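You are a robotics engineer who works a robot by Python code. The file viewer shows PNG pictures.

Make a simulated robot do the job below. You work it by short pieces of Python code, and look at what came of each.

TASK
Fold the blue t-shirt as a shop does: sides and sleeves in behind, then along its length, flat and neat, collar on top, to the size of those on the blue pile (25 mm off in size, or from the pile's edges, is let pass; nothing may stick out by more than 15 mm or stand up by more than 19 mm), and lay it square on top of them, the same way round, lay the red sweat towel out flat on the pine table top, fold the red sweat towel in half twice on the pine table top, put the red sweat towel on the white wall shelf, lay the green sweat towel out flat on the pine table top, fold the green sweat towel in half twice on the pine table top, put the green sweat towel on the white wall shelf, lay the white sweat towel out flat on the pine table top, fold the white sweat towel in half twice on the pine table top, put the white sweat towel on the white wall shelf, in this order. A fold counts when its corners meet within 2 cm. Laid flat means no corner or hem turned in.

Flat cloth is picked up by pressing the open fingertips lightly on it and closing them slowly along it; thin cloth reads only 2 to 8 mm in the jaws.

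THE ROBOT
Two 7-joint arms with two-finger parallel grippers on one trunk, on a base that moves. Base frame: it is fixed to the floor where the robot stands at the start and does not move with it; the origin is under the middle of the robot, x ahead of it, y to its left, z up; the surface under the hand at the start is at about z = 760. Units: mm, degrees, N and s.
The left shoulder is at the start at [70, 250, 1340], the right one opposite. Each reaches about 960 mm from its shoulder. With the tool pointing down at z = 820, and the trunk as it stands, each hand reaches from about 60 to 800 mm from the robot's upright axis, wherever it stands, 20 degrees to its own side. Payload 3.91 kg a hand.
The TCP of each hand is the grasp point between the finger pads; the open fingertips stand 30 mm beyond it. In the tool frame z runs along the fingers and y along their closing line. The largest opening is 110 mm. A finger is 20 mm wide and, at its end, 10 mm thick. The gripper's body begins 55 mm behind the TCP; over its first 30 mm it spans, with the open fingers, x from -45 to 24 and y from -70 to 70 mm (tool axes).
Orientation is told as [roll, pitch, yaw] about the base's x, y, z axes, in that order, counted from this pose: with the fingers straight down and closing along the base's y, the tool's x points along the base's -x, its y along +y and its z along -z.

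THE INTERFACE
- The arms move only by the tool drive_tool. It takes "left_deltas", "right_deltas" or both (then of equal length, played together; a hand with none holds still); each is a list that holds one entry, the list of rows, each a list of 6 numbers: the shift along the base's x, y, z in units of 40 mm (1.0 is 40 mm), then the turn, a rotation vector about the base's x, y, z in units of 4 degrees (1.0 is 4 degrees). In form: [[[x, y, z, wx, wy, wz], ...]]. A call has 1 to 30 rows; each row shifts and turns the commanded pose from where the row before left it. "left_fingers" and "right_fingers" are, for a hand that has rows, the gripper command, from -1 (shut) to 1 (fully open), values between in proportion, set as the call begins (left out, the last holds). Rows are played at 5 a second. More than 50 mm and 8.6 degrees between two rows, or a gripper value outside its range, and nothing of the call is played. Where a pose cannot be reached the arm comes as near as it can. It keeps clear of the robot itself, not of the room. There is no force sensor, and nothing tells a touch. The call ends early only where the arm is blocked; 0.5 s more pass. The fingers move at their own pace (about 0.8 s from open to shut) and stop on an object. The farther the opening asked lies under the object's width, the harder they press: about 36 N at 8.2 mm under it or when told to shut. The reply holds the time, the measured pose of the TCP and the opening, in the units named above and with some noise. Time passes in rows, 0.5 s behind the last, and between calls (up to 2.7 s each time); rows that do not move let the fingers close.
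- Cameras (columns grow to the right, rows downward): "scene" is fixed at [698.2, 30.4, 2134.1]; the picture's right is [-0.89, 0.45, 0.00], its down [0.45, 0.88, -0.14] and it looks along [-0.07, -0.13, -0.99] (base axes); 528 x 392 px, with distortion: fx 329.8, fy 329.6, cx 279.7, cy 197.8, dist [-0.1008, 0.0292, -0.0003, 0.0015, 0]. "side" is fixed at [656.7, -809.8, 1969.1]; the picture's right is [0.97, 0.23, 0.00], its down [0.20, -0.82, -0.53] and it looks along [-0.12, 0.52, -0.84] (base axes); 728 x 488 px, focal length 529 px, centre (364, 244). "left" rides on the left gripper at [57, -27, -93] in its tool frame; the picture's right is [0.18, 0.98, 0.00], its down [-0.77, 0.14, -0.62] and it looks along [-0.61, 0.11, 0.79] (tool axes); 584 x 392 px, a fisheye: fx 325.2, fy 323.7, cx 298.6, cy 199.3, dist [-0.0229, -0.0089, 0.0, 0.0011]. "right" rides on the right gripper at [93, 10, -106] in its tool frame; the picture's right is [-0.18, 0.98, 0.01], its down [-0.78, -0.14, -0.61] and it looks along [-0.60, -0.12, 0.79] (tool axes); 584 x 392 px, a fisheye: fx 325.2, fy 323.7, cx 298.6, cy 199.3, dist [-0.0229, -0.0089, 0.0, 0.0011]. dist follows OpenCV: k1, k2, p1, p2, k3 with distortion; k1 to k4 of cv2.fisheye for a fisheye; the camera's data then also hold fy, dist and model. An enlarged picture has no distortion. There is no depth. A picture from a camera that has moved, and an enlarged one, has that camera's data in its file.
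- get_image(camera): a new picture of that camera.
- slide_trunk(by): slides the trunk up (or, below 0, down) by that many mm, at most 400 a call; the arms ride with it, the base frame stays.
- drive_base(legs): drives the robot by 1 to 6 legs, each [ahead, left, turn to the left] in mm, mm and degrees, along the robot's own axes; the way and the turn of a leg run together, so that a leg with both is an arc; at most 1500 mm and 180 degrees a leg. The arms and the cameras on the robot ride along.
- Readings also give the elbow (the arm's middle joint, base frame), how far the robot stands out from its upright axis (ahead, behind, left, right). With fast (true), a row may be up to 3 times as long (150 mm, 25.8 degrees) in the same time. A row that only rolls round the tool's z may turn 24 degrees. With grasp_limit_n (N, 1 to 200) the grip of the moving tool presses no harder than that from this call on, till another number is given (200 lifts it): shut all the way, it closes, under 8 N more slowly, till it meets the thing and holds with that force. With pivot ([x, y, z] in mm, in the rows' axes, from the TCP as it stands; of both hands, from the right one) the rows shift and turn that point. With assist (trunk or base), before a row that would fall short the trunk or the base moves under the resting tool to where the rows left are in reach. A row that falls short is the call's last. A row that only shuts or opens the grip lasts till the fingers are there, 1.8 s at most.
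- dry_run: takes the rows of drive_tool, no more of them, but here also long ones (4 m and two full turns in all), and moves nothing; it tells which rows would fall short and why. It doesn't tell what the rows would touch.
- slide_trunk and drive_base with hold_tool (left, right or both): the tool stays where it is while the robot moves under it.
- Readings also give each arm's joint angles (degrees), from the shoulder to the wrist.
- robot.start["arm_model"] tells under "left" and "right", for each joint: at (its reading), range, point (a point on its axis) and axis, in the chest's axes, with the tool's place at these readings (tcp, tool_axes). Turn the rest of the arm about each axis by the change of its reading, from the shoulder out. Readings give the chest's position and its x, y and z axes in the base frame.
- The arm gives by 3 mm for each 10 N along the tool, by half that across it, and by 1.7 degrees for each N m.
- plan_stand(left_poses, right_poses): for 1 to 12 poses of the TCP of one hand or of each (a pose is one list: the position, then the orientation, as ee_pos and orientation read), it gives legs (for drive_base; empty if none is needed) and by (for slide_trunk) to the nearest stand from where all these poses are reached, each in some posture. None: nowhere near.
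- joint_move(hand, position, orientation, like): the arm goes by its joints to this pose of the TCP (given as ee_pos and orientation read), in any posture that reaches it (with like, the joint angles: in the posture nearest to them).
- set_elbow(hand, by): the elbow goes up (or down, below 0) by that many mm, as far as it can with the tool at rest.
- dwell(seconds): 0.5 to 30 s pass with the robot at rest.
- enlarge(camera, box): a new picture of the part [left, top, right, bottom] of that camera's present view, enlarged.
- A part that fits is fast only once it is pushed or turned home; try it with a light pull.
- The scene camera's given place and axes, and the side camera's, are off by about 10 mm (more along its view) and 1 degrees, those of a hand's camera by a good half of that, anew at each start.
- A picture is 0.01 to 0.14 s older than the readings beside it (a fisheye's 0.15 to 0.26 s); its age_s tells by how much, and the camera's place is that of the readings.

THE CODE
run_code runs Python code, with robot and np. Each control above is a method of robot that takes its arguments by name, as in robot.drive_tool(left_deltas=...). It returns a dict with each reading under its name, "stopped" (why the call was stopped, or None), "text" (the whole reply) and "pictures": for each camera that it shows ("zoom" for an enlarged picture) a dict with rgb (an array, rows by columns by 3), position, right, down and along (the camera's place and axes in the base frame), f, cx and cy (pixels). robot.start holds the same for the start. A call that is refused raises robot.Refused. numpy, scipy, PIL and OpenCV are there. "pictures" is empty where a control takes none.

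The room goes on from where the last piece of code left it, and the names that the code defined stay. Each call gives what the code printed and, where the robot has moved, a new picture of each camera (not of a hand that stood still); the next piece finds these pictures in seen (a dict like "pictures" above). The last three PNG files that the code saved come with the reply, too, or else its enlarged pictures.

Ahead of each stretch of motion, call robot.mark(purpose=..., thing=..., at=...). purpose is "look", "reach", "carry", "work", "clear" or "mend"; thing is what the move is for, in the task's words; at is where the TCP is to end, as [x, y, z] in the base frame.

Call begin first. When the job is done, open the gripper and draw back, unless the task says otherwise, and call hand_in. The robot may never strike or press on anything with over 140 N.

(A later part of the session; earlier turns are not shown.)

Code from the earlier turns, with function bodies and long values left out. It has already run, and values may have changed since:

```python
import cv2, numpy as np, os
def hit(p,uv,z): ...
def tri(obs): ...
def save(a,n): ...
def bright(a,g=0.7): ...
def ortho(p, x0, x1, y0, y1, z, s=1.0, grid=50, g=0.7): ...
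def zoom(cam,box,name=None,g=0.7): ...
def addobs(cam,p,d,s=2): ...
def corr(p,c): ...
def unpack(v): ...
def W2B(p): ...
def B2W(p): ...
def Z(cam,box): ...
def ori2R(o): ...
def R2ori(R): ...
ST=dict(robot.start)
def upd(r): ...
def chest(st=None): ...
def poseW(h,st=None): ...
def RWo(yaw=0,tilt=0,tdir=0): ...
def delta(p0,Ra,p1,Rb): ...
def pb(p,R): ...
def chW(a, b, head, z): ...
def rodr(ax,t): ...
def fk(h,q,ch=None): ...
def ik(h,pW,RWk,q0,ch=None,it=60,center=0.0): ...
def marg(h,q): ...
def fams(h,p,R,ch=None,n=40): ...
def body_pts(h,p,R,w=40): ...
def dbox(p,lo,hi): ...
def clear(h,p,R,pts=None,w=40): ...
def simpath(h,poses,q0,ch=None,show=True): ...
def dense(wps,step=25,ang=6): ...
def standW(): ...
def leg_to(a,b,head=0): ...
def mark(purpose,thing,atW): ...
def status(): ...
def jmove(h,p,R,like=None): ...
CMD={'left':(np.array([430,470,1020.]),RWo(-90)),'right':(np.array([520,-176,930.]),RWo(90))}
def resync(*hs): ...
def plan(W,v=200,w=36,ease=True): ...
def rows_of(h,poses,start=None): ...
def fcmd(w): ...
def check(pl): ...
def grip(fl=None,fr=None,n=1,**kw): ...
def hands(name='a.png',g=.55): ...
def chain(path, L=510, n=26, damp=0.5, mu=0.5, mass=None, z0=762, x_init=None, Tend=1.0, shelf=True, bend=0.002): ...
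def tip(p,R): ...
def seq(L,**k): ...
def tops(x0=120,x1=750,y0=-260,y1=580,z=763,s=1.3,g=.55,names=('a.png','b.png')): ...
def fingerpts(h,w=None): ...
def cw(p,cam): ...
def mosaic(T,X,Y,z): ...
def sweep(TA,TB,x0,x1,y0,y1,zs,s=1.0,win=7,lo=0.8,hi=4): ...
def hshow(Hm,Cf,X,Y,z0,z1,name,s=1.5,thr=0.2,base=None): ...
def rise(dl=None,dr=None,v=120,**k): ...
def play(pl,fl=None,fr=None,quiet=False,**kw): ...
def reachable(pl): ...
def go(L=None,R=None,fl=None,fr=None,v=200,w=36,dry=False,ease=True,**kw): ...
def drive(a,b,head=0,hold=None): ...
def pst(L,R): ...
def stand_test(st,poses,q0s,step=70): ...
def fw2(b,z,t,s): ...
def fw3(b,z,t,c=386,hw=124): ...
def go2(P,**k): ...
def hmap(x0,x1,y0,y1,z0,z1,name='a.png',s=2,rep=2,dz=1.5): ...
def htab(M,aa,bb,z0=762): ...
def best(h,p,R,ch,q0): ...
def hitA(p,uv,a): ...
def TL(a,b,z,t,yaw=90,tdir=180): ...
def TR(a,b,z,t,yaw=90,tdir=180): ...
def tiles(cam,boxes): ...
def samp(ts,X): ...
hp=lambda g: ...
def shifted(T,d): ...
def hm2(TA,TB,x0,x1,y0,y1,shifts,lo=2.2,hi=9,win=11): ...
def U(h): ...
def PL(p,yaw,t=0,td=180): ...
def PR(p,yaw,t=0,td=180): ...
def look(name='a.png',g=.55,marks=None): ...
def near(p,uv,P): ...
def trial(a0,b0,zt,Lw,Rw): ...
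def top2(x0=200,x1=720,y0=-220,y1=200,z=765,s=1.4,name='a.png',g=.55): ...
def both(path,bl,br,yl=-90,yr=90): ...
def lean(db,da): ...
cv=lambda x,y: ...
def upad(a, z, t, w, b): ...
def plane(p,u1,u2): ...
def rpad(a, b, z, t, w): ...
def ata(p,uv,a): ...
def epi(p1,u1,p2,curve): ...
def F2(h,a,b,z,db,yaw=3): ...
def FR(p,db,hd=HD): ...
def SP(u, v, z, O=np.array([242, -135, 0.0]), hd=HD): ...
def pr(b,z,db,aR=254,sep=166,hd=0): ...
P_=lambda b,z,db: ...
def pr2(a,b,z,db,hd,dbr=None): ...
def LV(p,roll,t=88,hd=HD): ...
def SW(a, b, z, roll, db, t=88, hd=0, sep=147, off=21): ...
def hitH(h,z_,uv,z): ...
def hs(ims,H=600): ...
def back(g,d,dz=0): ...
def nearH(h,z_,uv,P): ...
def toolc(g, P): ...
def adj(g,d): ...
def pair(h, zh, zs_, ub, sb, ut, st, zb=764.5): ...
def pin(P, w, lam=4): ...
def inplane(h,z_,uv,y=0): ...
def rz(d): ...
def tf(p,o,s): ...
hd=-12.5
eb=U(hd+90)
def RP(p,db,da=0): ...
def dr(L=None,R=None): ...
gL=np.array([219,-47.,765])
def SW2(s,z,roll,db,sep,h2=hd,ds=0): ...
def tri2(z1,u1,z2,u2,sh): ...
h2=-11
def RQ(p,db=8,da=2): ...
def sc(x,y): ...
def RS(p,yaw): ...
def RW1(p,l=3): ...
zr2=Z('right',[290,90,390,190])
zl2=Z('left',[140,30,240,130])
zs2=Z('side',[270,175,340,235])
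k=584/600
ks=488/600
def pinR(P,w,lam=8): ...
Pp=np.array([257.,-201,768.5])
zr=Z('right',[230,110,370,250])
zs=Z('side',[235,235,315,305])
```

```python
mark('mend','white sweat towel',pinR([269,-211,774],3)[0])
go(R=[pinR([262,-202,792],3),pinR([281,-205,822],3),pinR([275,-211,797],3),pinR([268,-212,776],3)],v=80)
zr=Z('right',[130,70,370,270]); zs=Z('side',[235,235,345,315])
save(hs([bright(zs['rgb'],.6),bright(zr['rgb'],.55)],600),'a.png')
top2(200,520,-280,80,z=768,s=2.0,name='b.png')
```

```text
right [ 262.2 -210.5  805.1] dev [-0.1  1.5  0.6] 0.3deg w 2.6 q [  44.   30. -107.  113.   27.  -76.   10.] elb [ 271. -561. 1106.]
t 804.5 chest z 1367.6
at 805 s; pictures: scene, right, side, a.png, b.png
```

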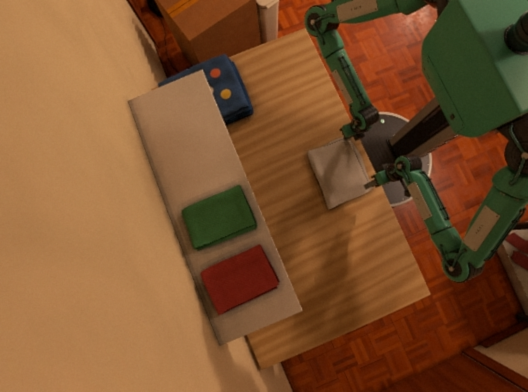

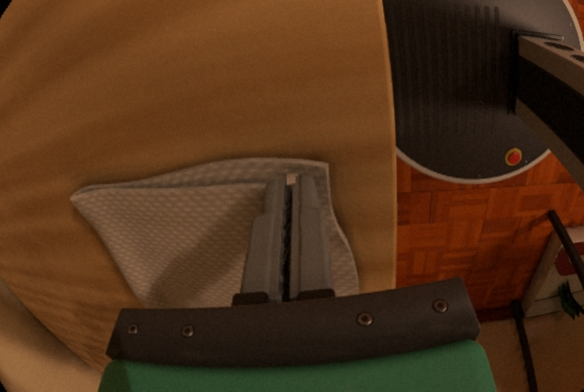

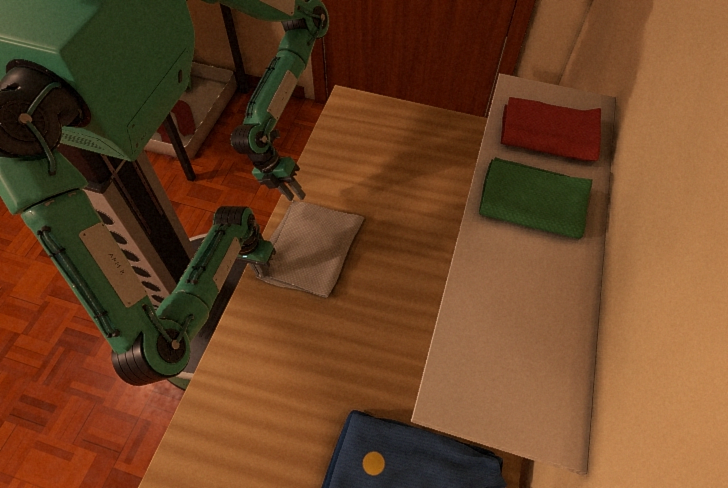

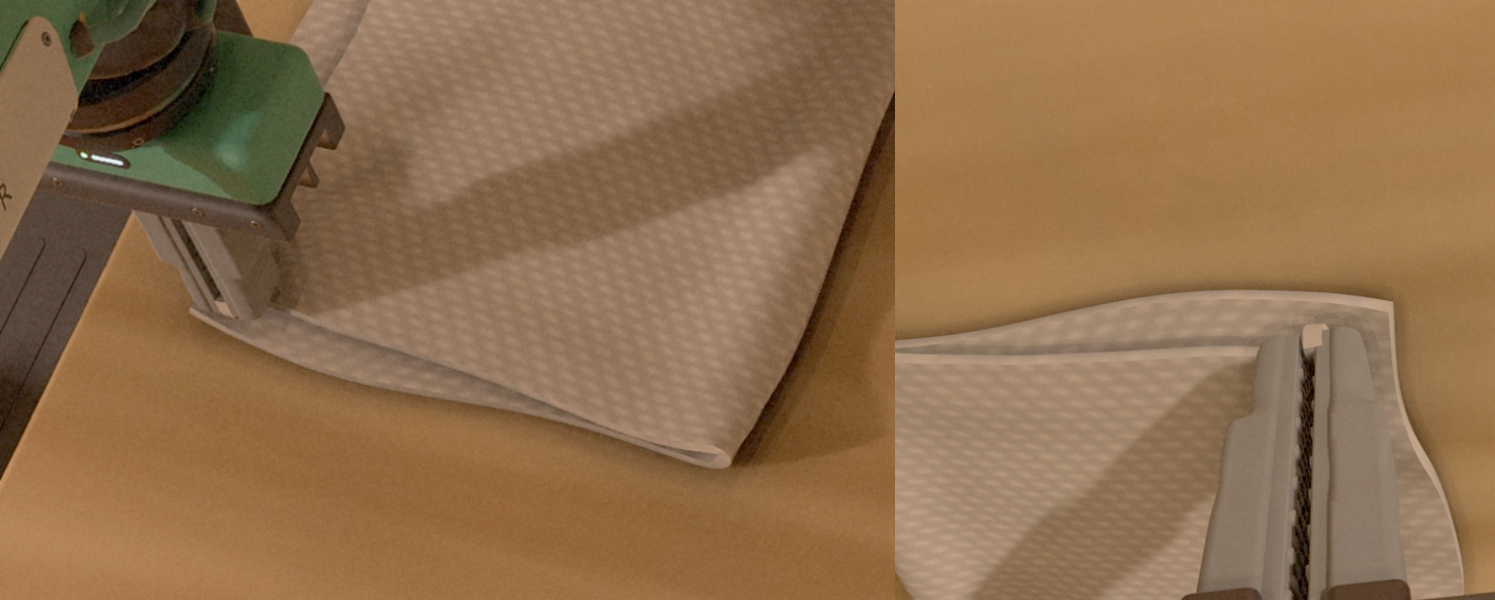

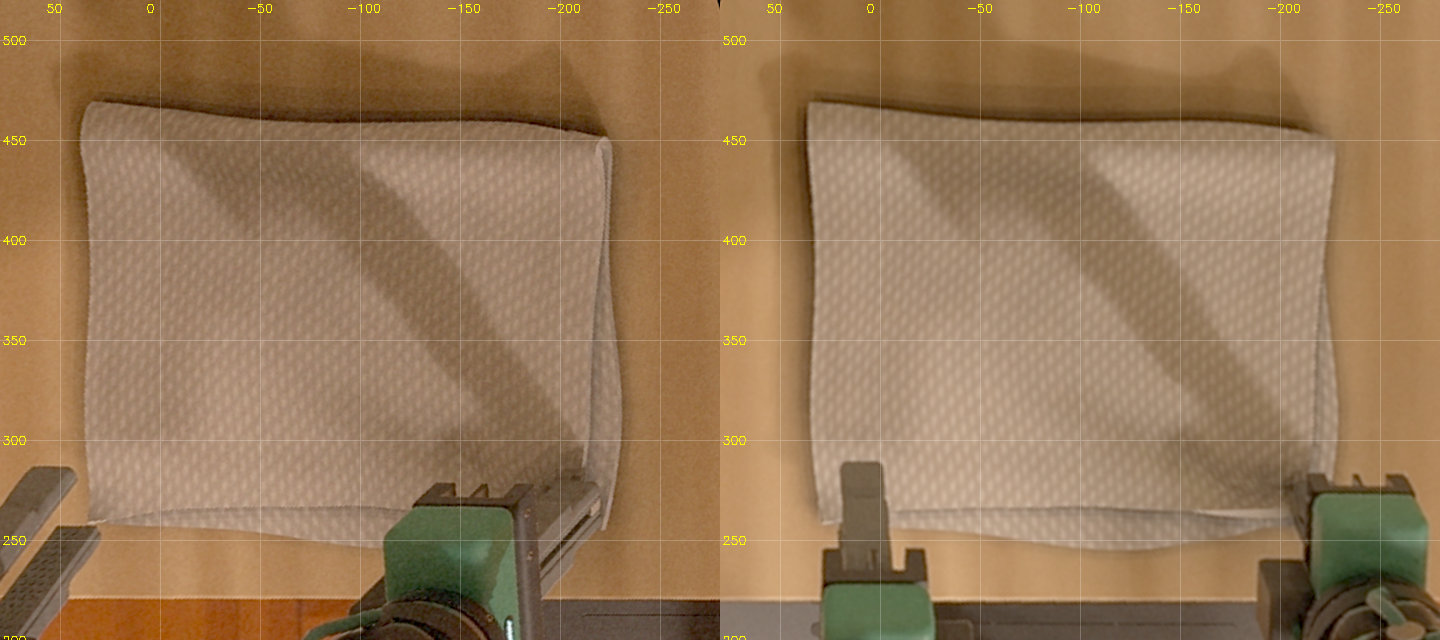

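```python
k=584/600
print(hitH('right',zr,((1390-895)*k,305*k),764.5), hitH('right',zr,((1394-895)*k,380*k),764.5),hitH('right',zr,((1420-895)*k,445*k),764.5),hitH('right',zr,((1450-895)*k,520*k),764.5))
print(hit(zs,(192*488/600,312*488/600),764.5))
zr2=Z('right',[250,130,350,230]); zs2=Z('side',[240,255,300,300]); zl2=Z('left',[140,30,240,130])
save(hs([bright(zs2['rgb'],.6),bright(zr2['rgb'],.55)],600),'a.png'); save(bright(zl2['rgb'],.55),'b.png')
```

```text
[ 247.4 -219.6  764.5] [ 249.3 -196.8  764.5] [ 245.  -173.3  764.5] [ 239.1 -141.8  764.5]
[ 255.3 -220.5  764.5]
at 805 s; pictures: a.png, b.png
```

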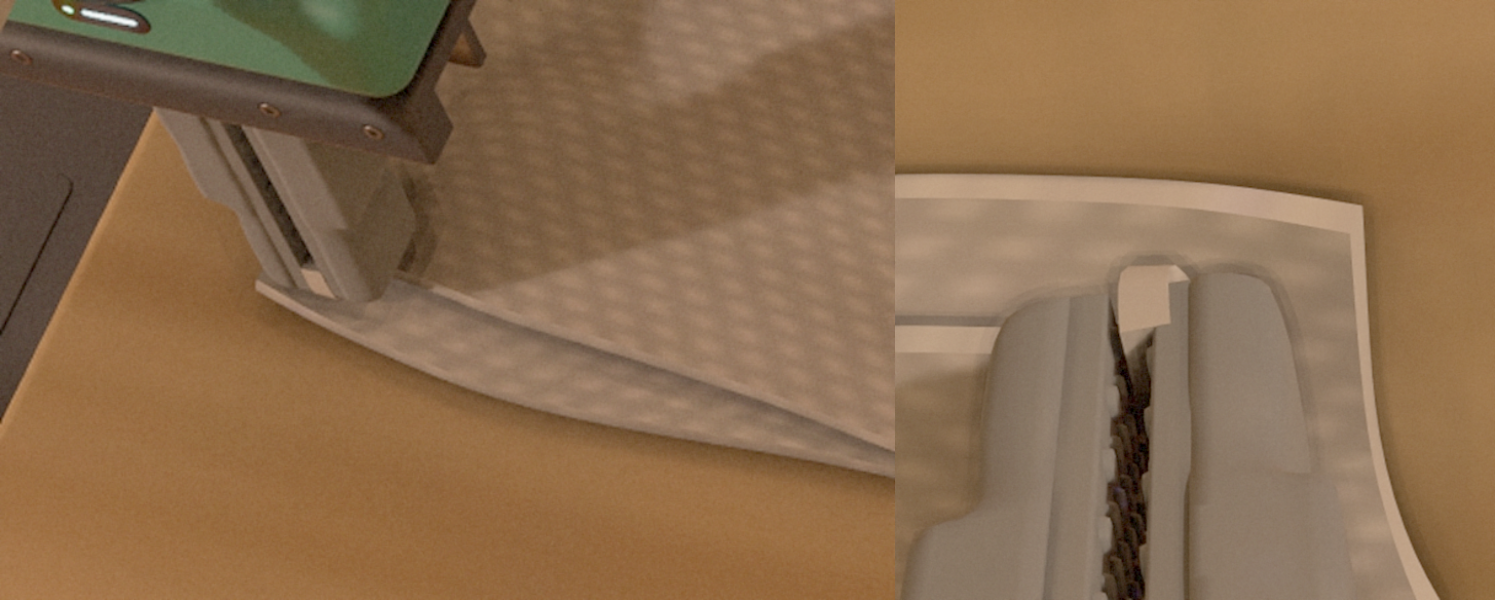

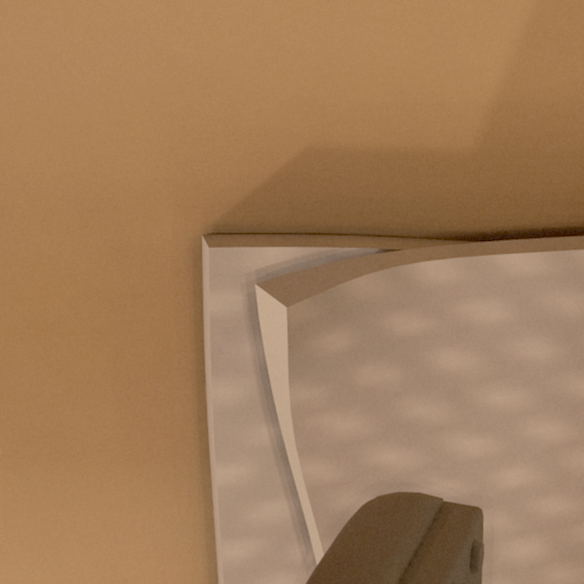

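```python
P2=np.array([263.5,-210,772.])
go(R=[pinR(P2,3)],v=40)
mark('clear','white sweat towel',pinR(P2+[0,0,45],24)[0])
play({'right':[pinR(P2,16),pinR(P2+[0,0,1],24),pinR(P2+[0,0,8],24),pinR(P2+[0,0,25],24),pinR(P2+[0,0,45],24)]},fr=24)
zr2=Z('right',[220,80,340,200]); zs2=Z('side',[235,235,315,305])
save(hs([bright(zs2['rgb'],.6),bright(zr2['rgb'],.55)],600),'a.png')
top2(200,520,-280,80,z=768,s=2.0,name='b.png')
```

```text
right [ 257.9 -208.3  801. ] dev [0.1 1.7 0.5] 0.3deg w 2.6 q [  43.   30. -108.  113.   26.  -76.   10.] elb [ 268. -560. 1102.]
t 805.3 chest z 1367.6
right [ 247.1 -208.9  845. ] dev [-0.3  1.1  1. ] 0.3deg w 23.6 q [  44.   31. -106.  120.   27.  -82.   12.] elb [ 272. -567. 1111.]
t 806.8 chest z 1367.5
at 807 s; pictures: scene, right, side, a.png, b.png
```

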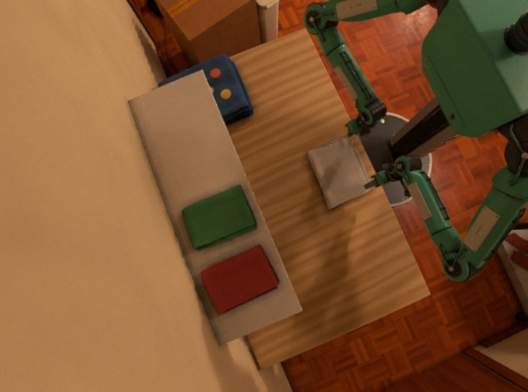

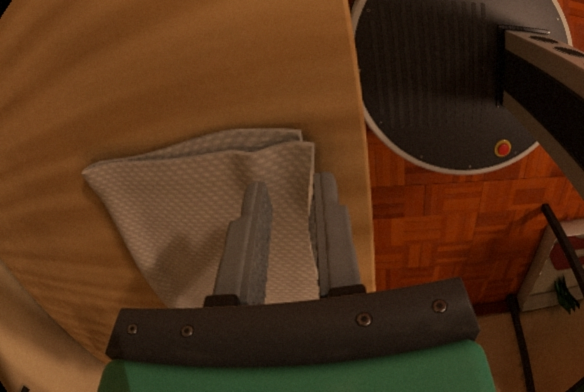

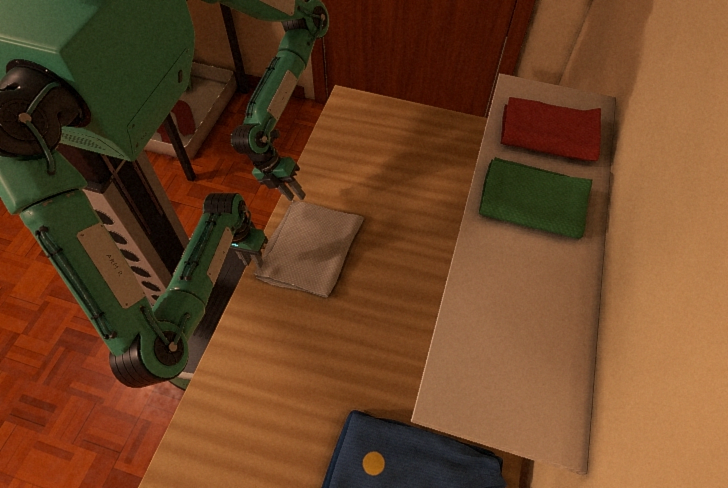

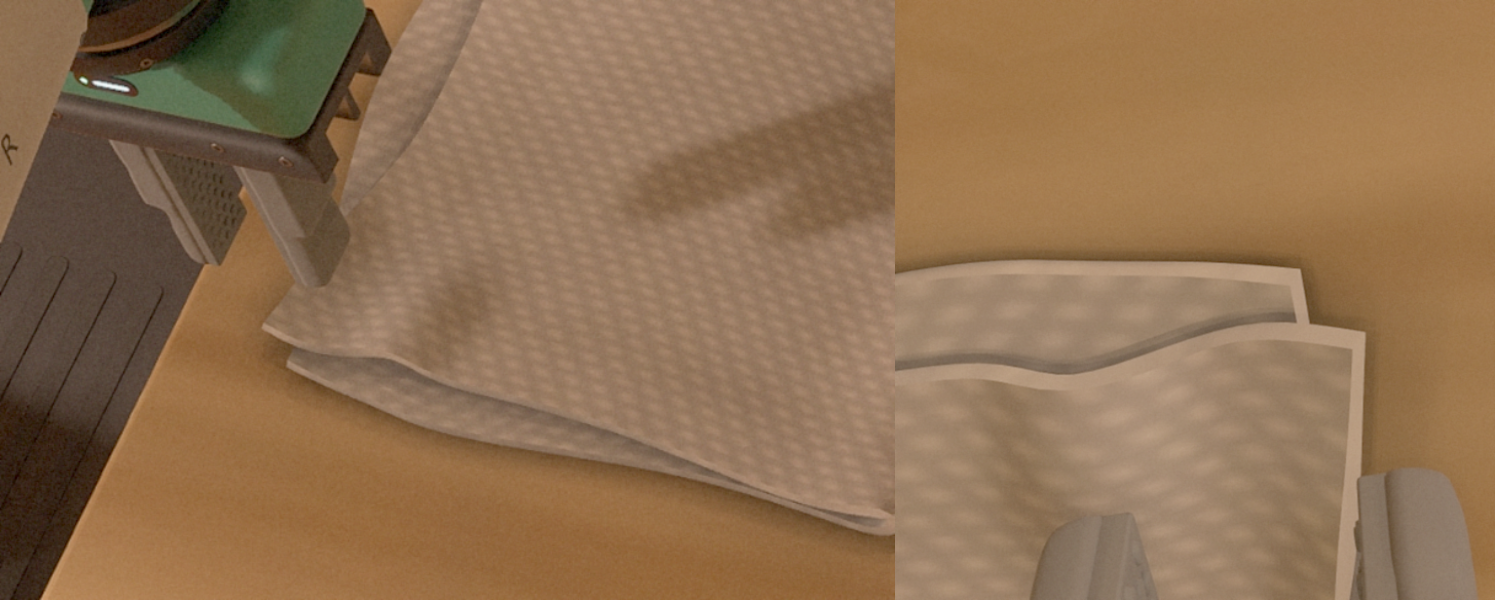

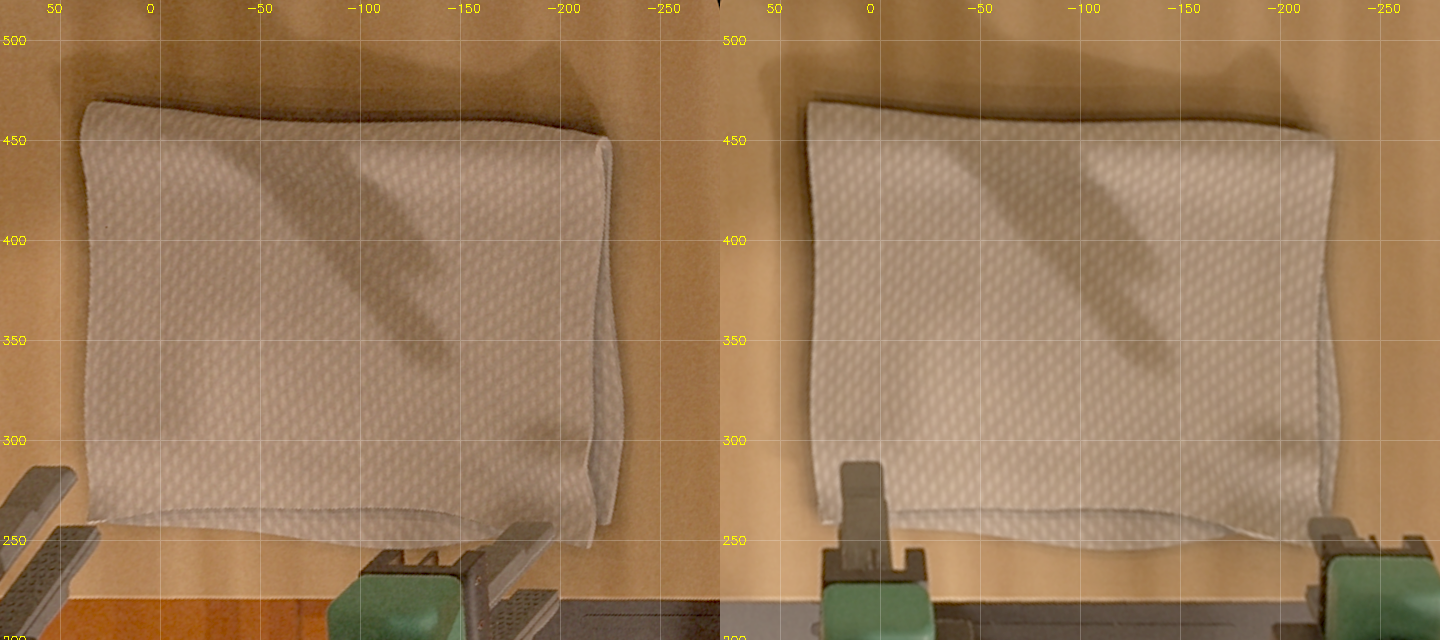

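```python
k=584/600; ks=488/600
print(pair('right',zr2,zs2,((1299-895)*k,269*k),(288*ks,362*ks),((1364-895)*k,333*k),(264*ks,324*ks)))
zl2=Z('left',[140,30,240,130]); zs3=Z('side',[270,175,340,235])
save(hs([bright(zs3['rgb'],.6),bright(zl2['rgb'],.55)],600),'a.png')
print(hd,eb,gL,h2)
```

```text
(array([ 257.2, -221.9,  764.5]), array([-8.8,  6.1,  8.5]), [array([-0. , -0.1]), array([ 0., -0.])])
-12.5 [0.2 1.  0. ] [219. -47. 765.] -11
at 807 s; pictures: a.png
```

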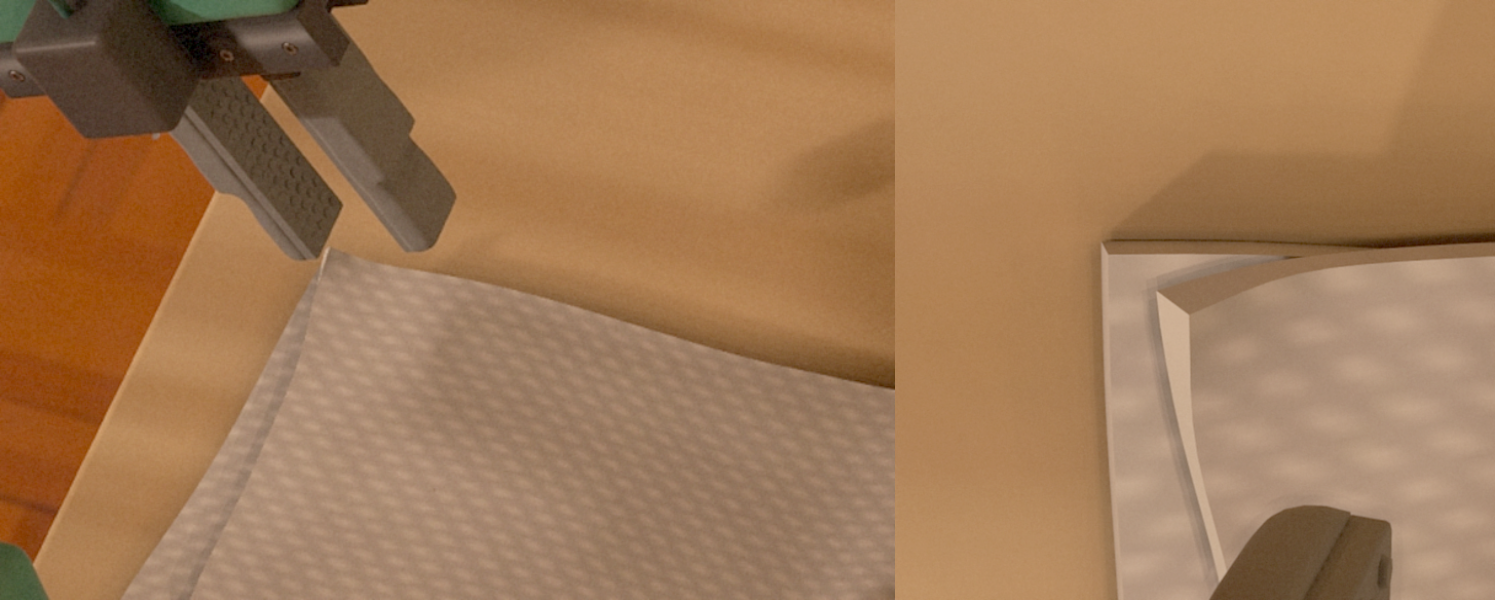

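```python
oL=np.array([5,-5,0.]); oR=np.array([-7,2,0.])
pL=np.array([362,-11,767.])+oL; pR=np.array([357,-177,767.])+oR
mark('reach','white sweat towel',pL+[0,0,34])
go(L=[PL(pL+[-15,4,38],-90,6),PL(pL+[0,0,14],-90,0),PL(pL,-90,0)],R=[PR(pR+[-20,-6,38],90,2),PR(pR+[0,0,14],90,0),PR(pR,90,0)],fl=90,fr=90,v=[120,90,45])
top2(160,520,-280,80,z=768,s=2.0,name='b.png')
```

```text
left [367.2 -16.5 802. ] dev [ 0.2 -0.5  1.3] 0.4deg w 90.2 q [ 43.  32. -92. 101.  44. -74. -14.] elb [ 267.  319. 1114.]
right [ 350.3 -173.6  797.3] dev [0.3 1.4 1.3] 0.3deg w 89.5 q [  48.   23. -100.   98.   46.  -72.   -4.] elb [ 307. -519. 1115.]
t 808.7 chest z 1367.8
at 809 s; pictures: scene, right, left, side, b.png
```

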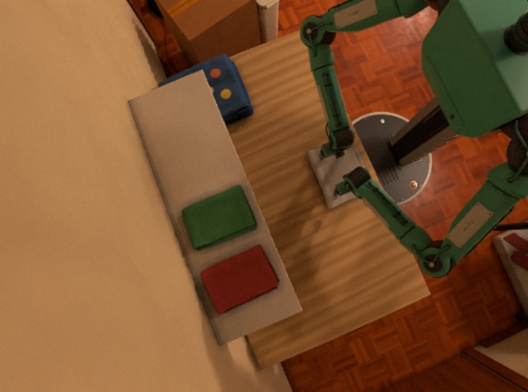

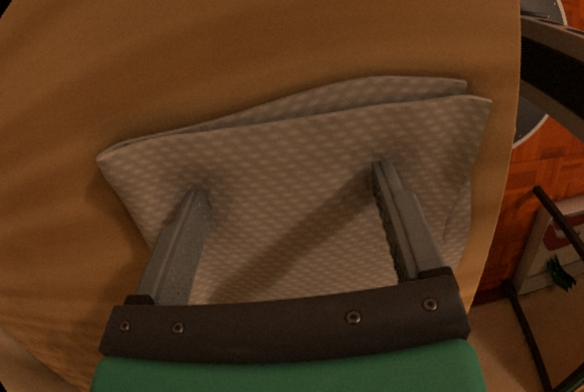

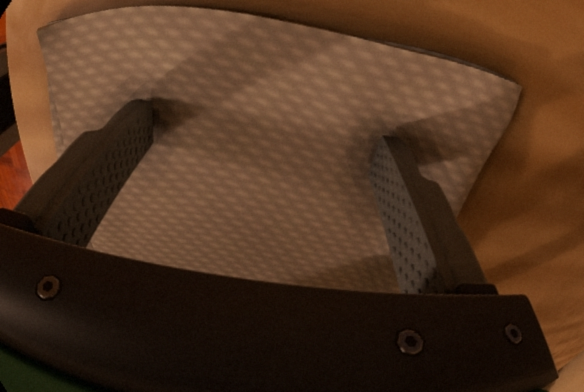

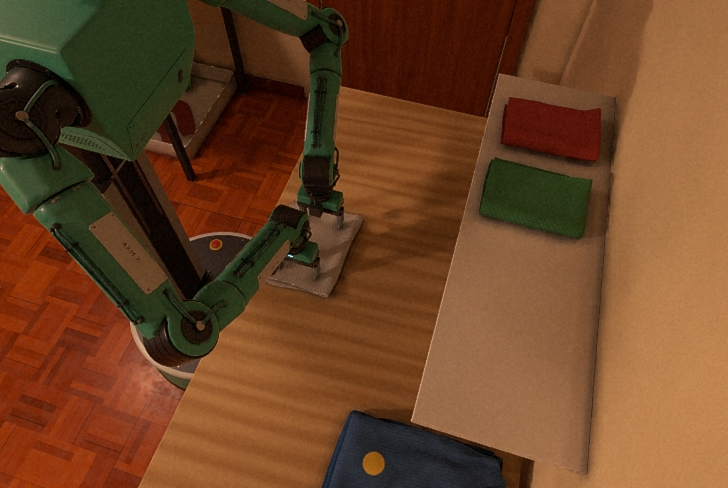

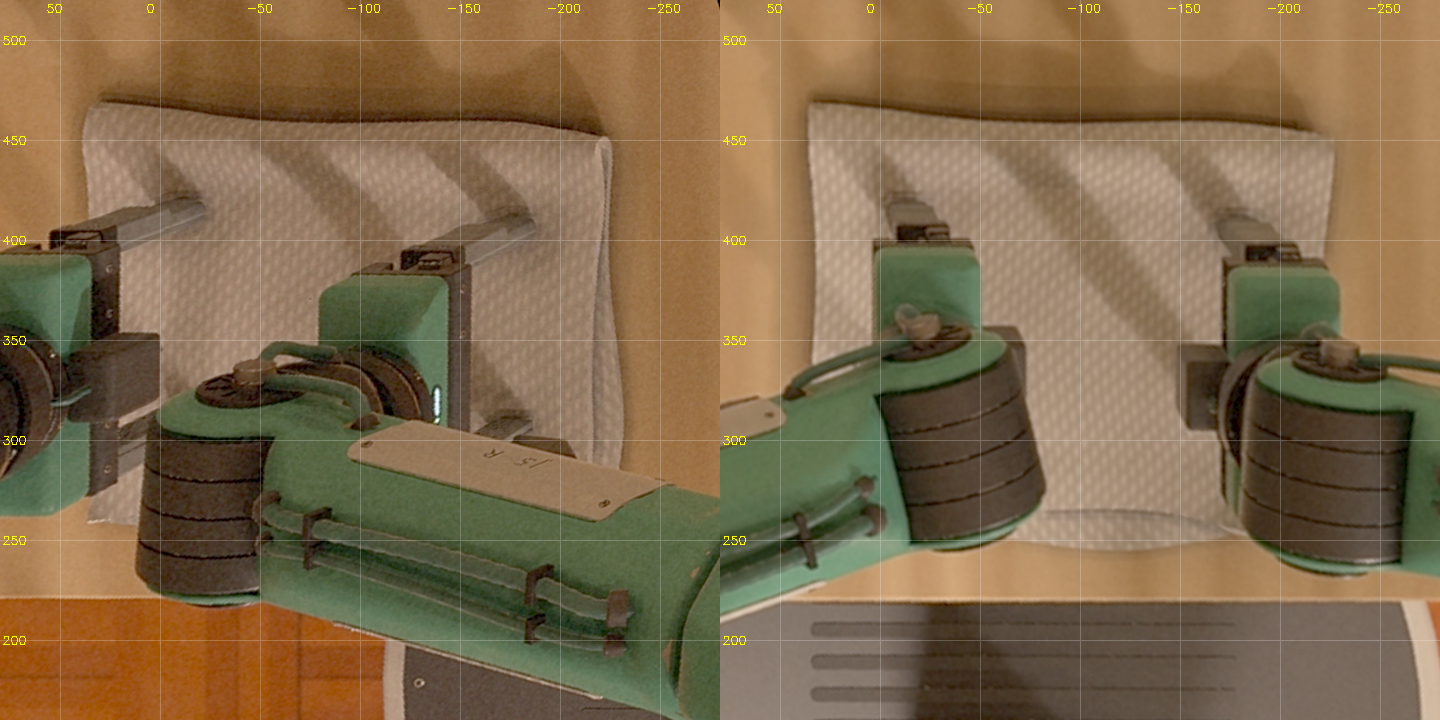

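```python
c=np.array([257,-222,767.]); c2=np.array([190,-219,767.]); ang=-12.5
L=[PL(tf(pL,oL,s),-90+ang*s,0) for s in(.33,.66,1)]; R=[PR(tf(pR,oR,s),90+ang*s,0) for s in(.33,.66,1)]
mark('work','white sweat towel',L[-1][0])
go(L=L,R=R,v=55)
qL=tf(pL,oL,1); qR=tf(pR,oR,1); print(qL,qR)
top2(160,520,-300,60,z=768,s=2.0,name='b.png')
```

```text
left [343.5 -41.1 801.3] dev [ 0.3 -0.4  0.6] 0.3deg w 90.2 q [ 44.  30. -95. 102.  43. -74. -21.] elb [ 275.  304. 1110.]
right [ 291.1 -193.4  797.6] dev [0.7 1.3 1.6] 0.4deg w 89.4 q [  43.   28. -100.  106.   39.  -75.   12.] elb [ 274. -547. 1100.]
t 810.5 chest z 1368.2
[343.2 -40.7 767. ] [ 290.4 -194.7  767. ]
at 810 s; pictures: scene, right, left, side, b.png
```

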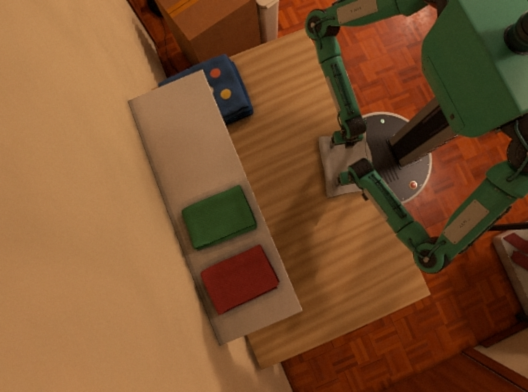

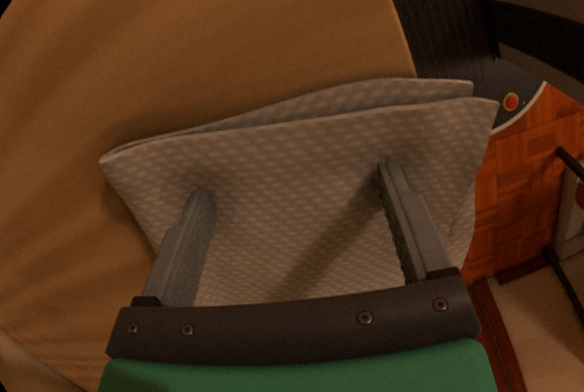

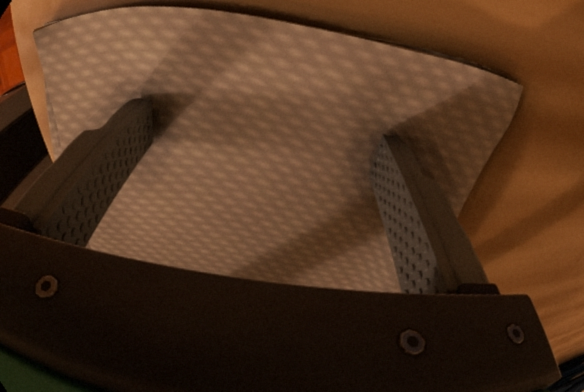

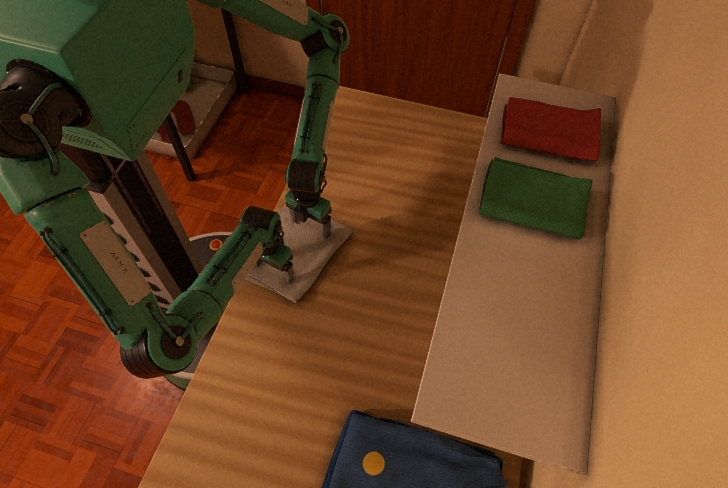

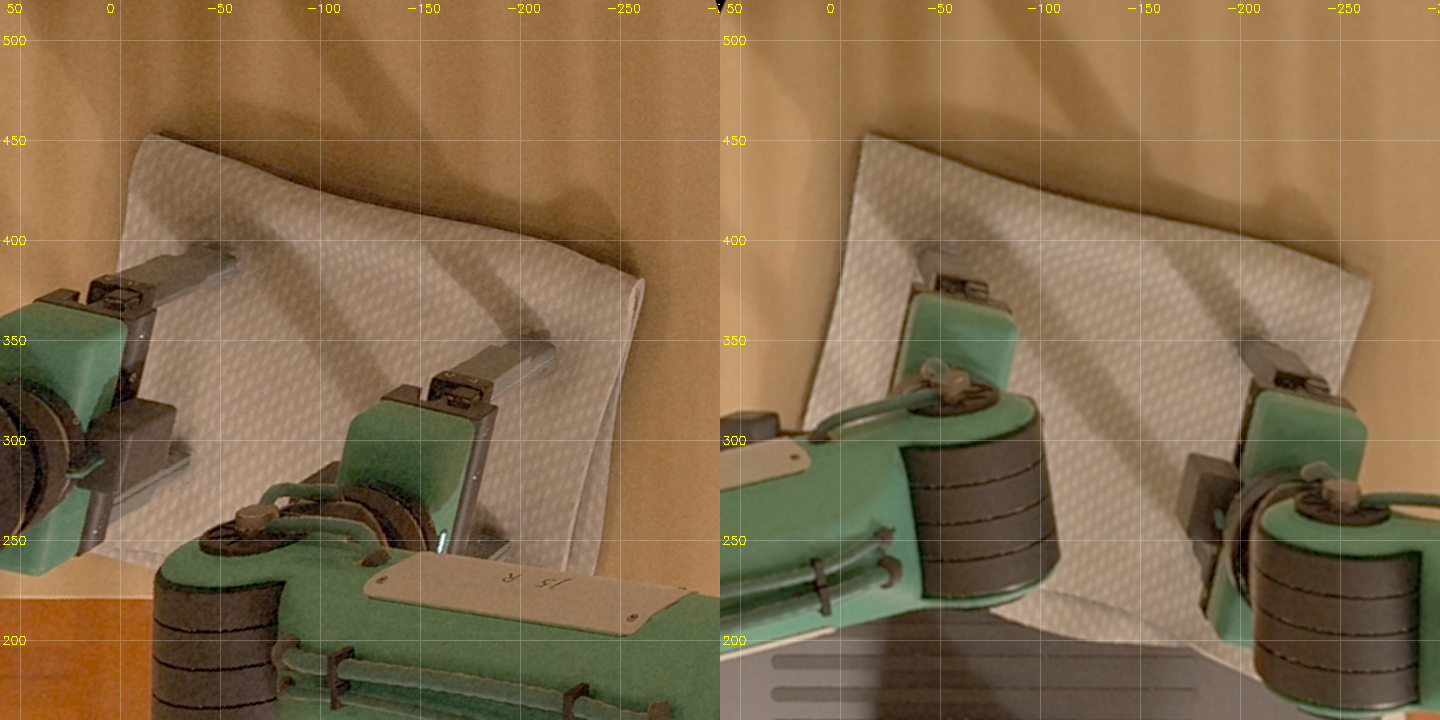

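```python
hd=-12.5; eb=U(hd+90)
Lw=[PL([qL[0],qL[1],815],-105,3),PL([255,-50,860],-150,42,170),LV([178,-150,815],140,80,hd),LV([172,-199,767],180,87,hd)]
pRg=np.array([355,-248,763.5])
Rw=[PR([qR[0],qR[1],815],75,0),PR([325,-240,835],45,2,270),RP(pRg+[0,0,55],-6),RP(pRg+[0,0,30],-6)]
print(dr(Lw,Rw))
```

```text
(26, 'every row is in reach')
at 810 s; pictures: scene, side
```

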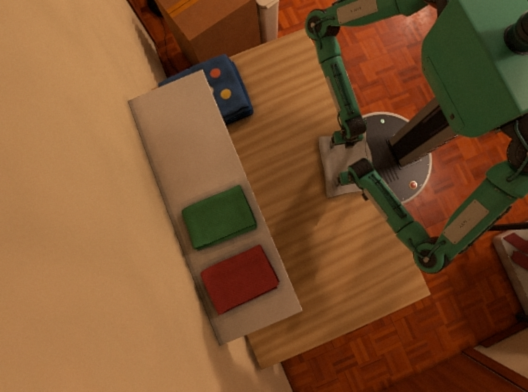

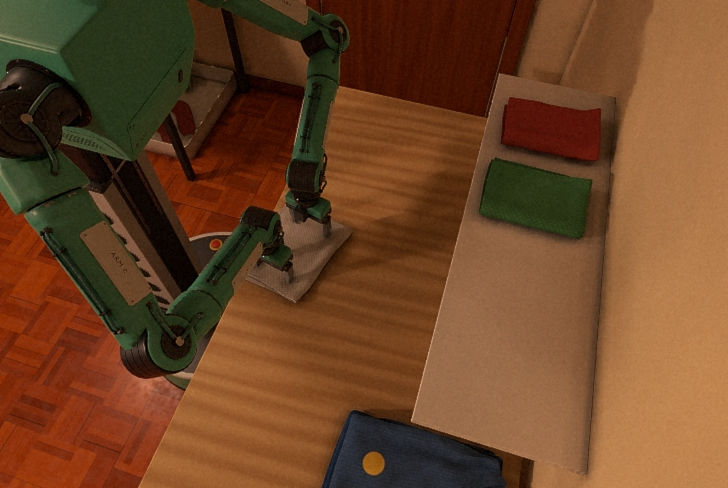

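```python
gL=np.array([217,-204,765.])
arc=[(12,800,165,-2,147),(52,842,135,3,147),(108,868,90,6,146),(162,846,47,8,145),(192,816,20,8,144),(210,786,0,8,143)]
A=[SW2(s,z,r,db,sep) for s,z,r,db,sep in arc]
LL=Lw+[LV(gL,180,87,hd)]+[a[0] for a in A]; RR=Rw+[RP(pRg,-6)]+[a[1] for a in A]
print(dr(LL,RR))
for h,W_ in(('left',LL),('right',RR)):
    o=simpath(h,dense([CMD[h]]+W_),ST[h+'_joint angles'],show=True); Q=np.array([x[0] for x in o]); print(Q.min(0).round(),Q.max(0).round())
for a in A: print(a[0][0]+30*a[0][1][:,2],a[1][0]+30*a[1][1][:,2])
```

```text
(25, 'every row is in reach')
left err 0 margin 17 clear shelf/wall/table [337.8 575.3   6.1] q end [  -8.7   34.4  -74.5   90.3 -102.4  -67.7   36.8] elbow [ -16.8  332.9 1029.8]
[ -17.    7. -100.   71. -114.  -90. -149.] [ 47.  37. -72. 127.  43. -66.  37.]
right err 0 margin 17 clear shelf/wall/table [246.7 508.1  48.3] q end [ 52.3  -5.6 -97.5  64.8  60.3 -80.5  89.7] elbow [ 341.2 -318.3 1124.6]
[  37.   -6. -102.   65.   38.  -83.   11.] [ 63.  39. -86. 115.  68. -67. 100.]
[ 219.6 -192.3  803.7] [ 361.6 -231.1  803.1]
[ 228.3 -153.2  845.7] [ 371.1 -188.   852.3]
[240.4 -98.6 871.7] [ 384.7 -122.1  883. ]
[252.1 -45.8 849.7] [397.8 -58.5 856.7]
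[258.6 -16.6 819.7] [404.2 -24.9 820.5]
[262.5   1.  789.7] [407.3  -6.2 785. ]
at 810 s; pictures: scene, side
```

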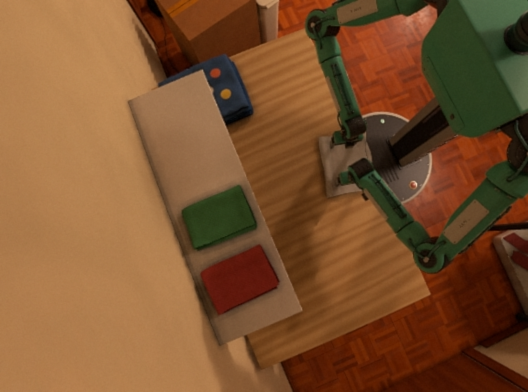

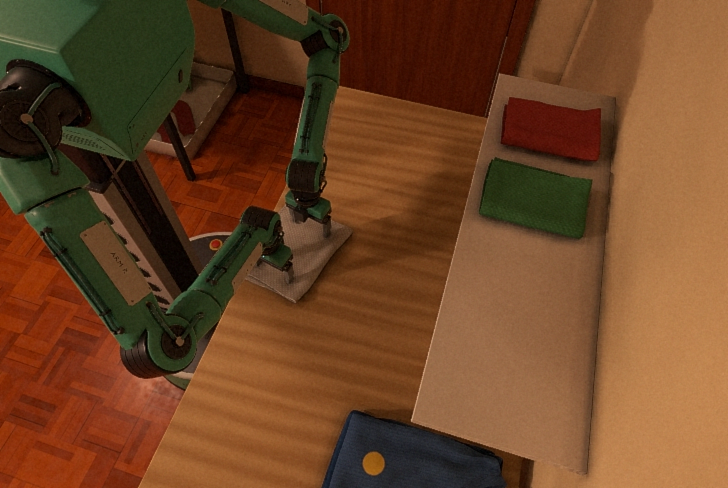

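```python
mark('reach','white sweat towel',Lw[-1][0])
go(L=[PL([qL[0],qL[1],795],-102.5,0)],R=[PR([qR[0],qR[1],795],77.5,0)],v=120)
Lw[0]=PL([qL[0]-12,qL[1],825],-108,5); Rw[0]=PR([qR[0]+3,qR[1]-6,822],72,0)
go(L=Lw,R=Rw,fl=38,fr=38,v=200,w=42)
zl,zr=look('a.png')
top2(140,500,-300,60,z=768,s=2.0,name='b.png')
```

```text
left [343.8 -41.  828.8] dev [ 0.6 -0.3  0.1] 0.4deg w 90.2 q [ 45.  31. -94. 106.  44. -77. -20.] elb [ 279.  310. 1119.]
right [ 290.6 -193.9  824.3] dev [0.2 0.8 0.3] 0.4deg w 89.5 q [ 44.  29. -99. 110.  40. -78.  13.] elb [ 278. -553. 1107.]
t 811.4 chest z 1368.1
left [ 143.5 -192.8  771.9] dev [ 0.8 -0.2 -0.4] 0.2deg w 38.1 q [  10.    5. -118.   71.  -75.  -99. -151.] elb [ 87. 140. 972.]
right [ 354.8 -249.8  823.5] dev [0.5 1.3 1.2] 0.0deg w 37.5 q [ 30.  36. -75. 107.  39. -76.  80.] elb [ 200. -601. 1082.]
t 817.5 chest z 1367.8
at 818 s; pictures: scene, right, left, side, a.png, b.png
```

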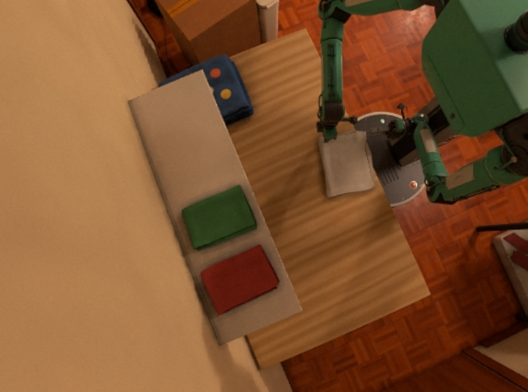

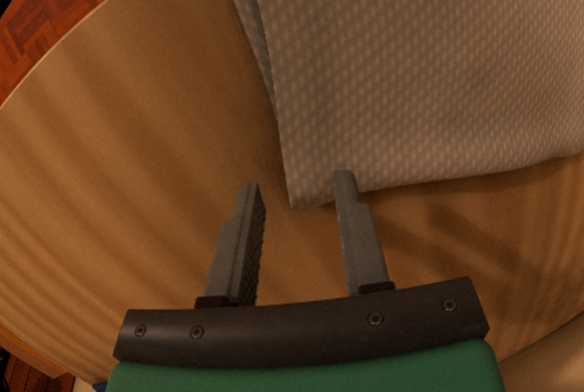

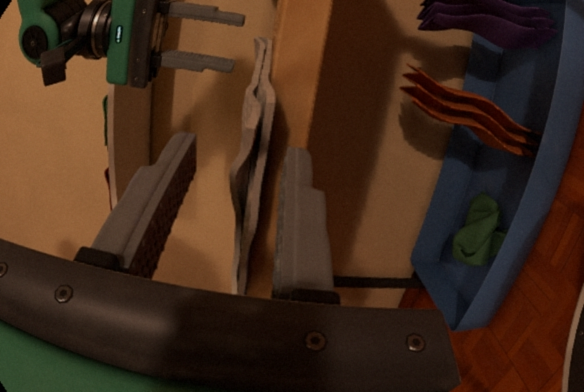

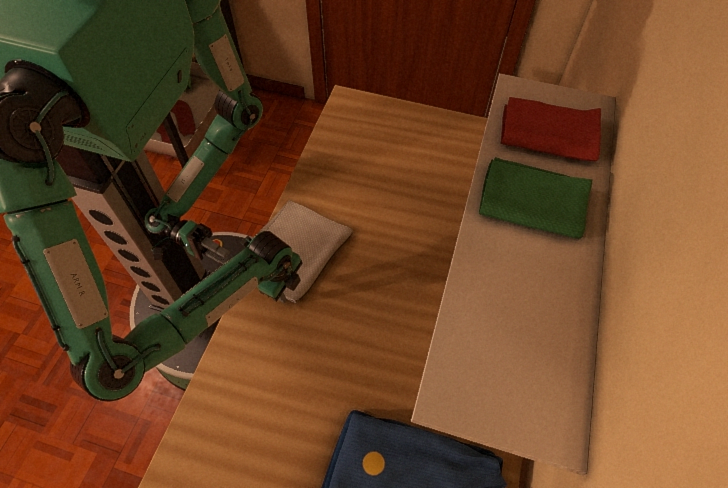

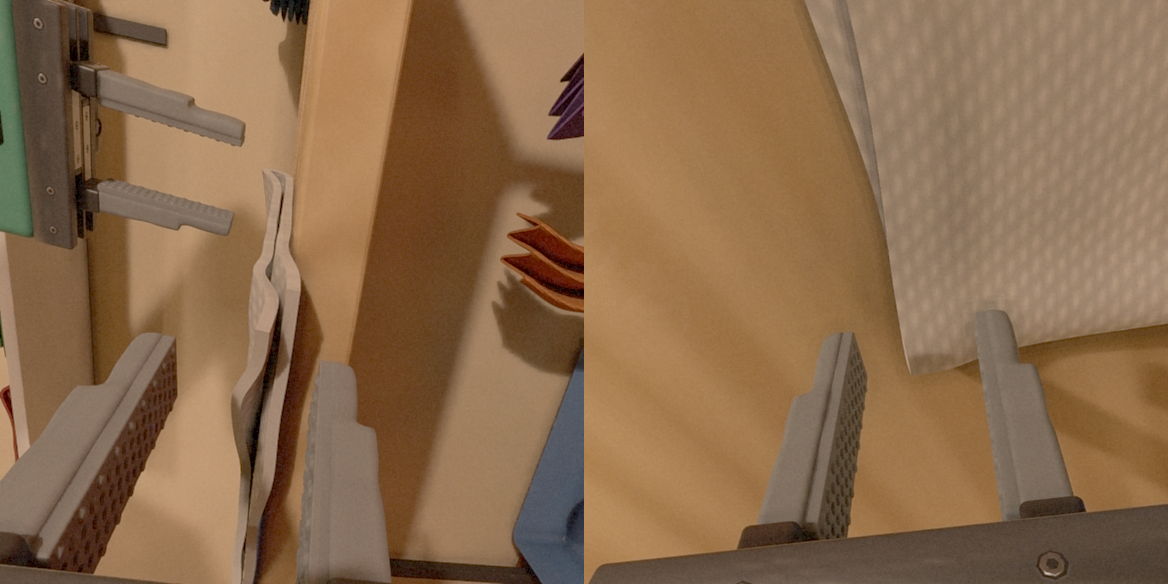

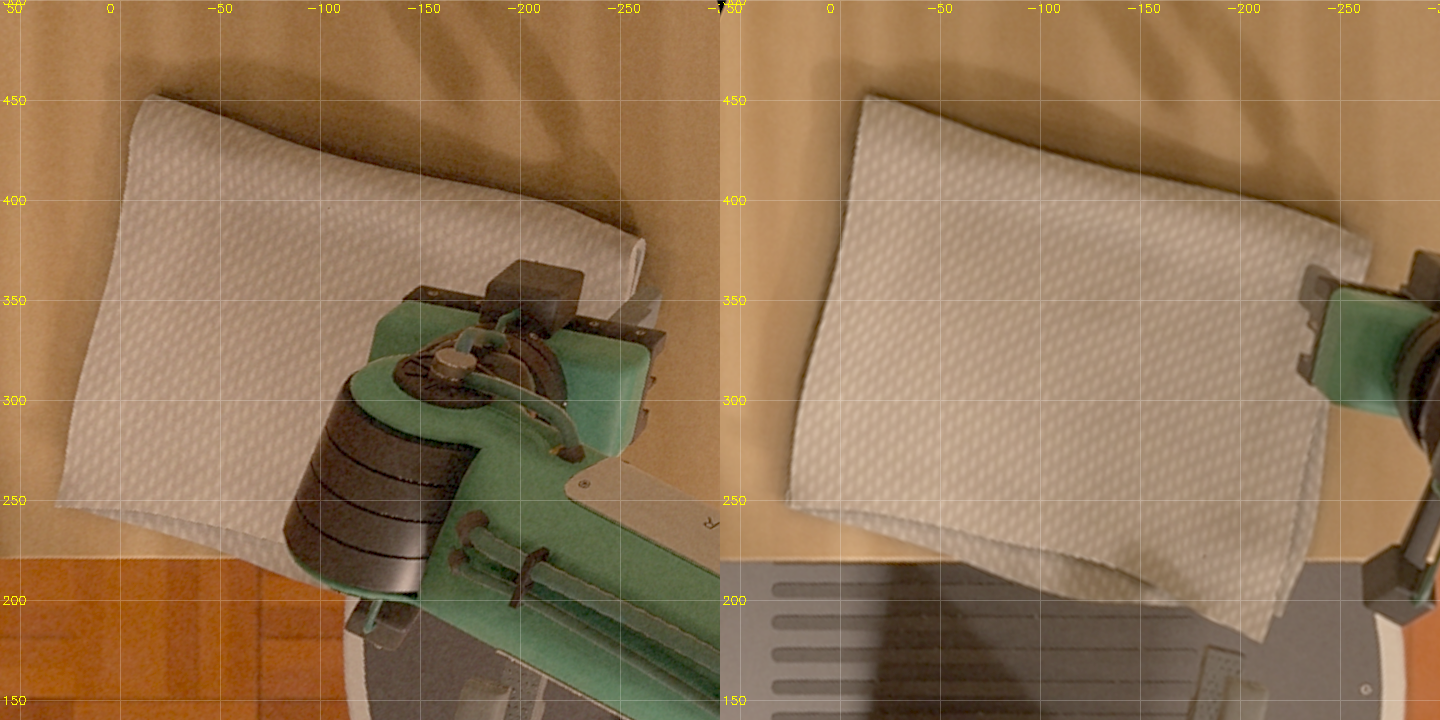

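```python
print(nearH('left',zl,(257,329),[184,-214,772]),nearH('left',zl,(290,280),[196,-224,764]))
for a_ in(180,184,188): print(ata(zl,(257,329),a_), ata(zl,(288,280),a_+12))
for u_ in[(910,373),(900,330),(888,260),(878,190),(960,365),(1030,345)]: print(hitH('right',zr,(u_[0]-584,u_[1]),769))
zl2=Z('left',[220,70,330,200]); zc=Z('scene',[345,105,400,150])
save(hs([bright(zl2['rgb'],.55),bright(zc['rgb'],.6)],600),'a.png')
```

```text
[ 183.1 -209.7  765.5] [ 195.7 -222.7  757.6]
[ 180.  -213.   764.8] [ 192.  -225.9  757.6]
[ 184.  -212.1  764.9] [ 196.  -225.3  757.5]
[ 188.  -211.1  765.1] [ 200.  -224.8  757.4]
[ 381.9 -259.5  769. ]
[ 361.5 -254.7  769. ]
[ 333.8 -246.7  769. ]
[ 310.9 -239.4  769. ]
[ 387.4 -240.1  769. ]
[ 390.9 -211.7  769. ]
at 818 s; pictures: a.png
```

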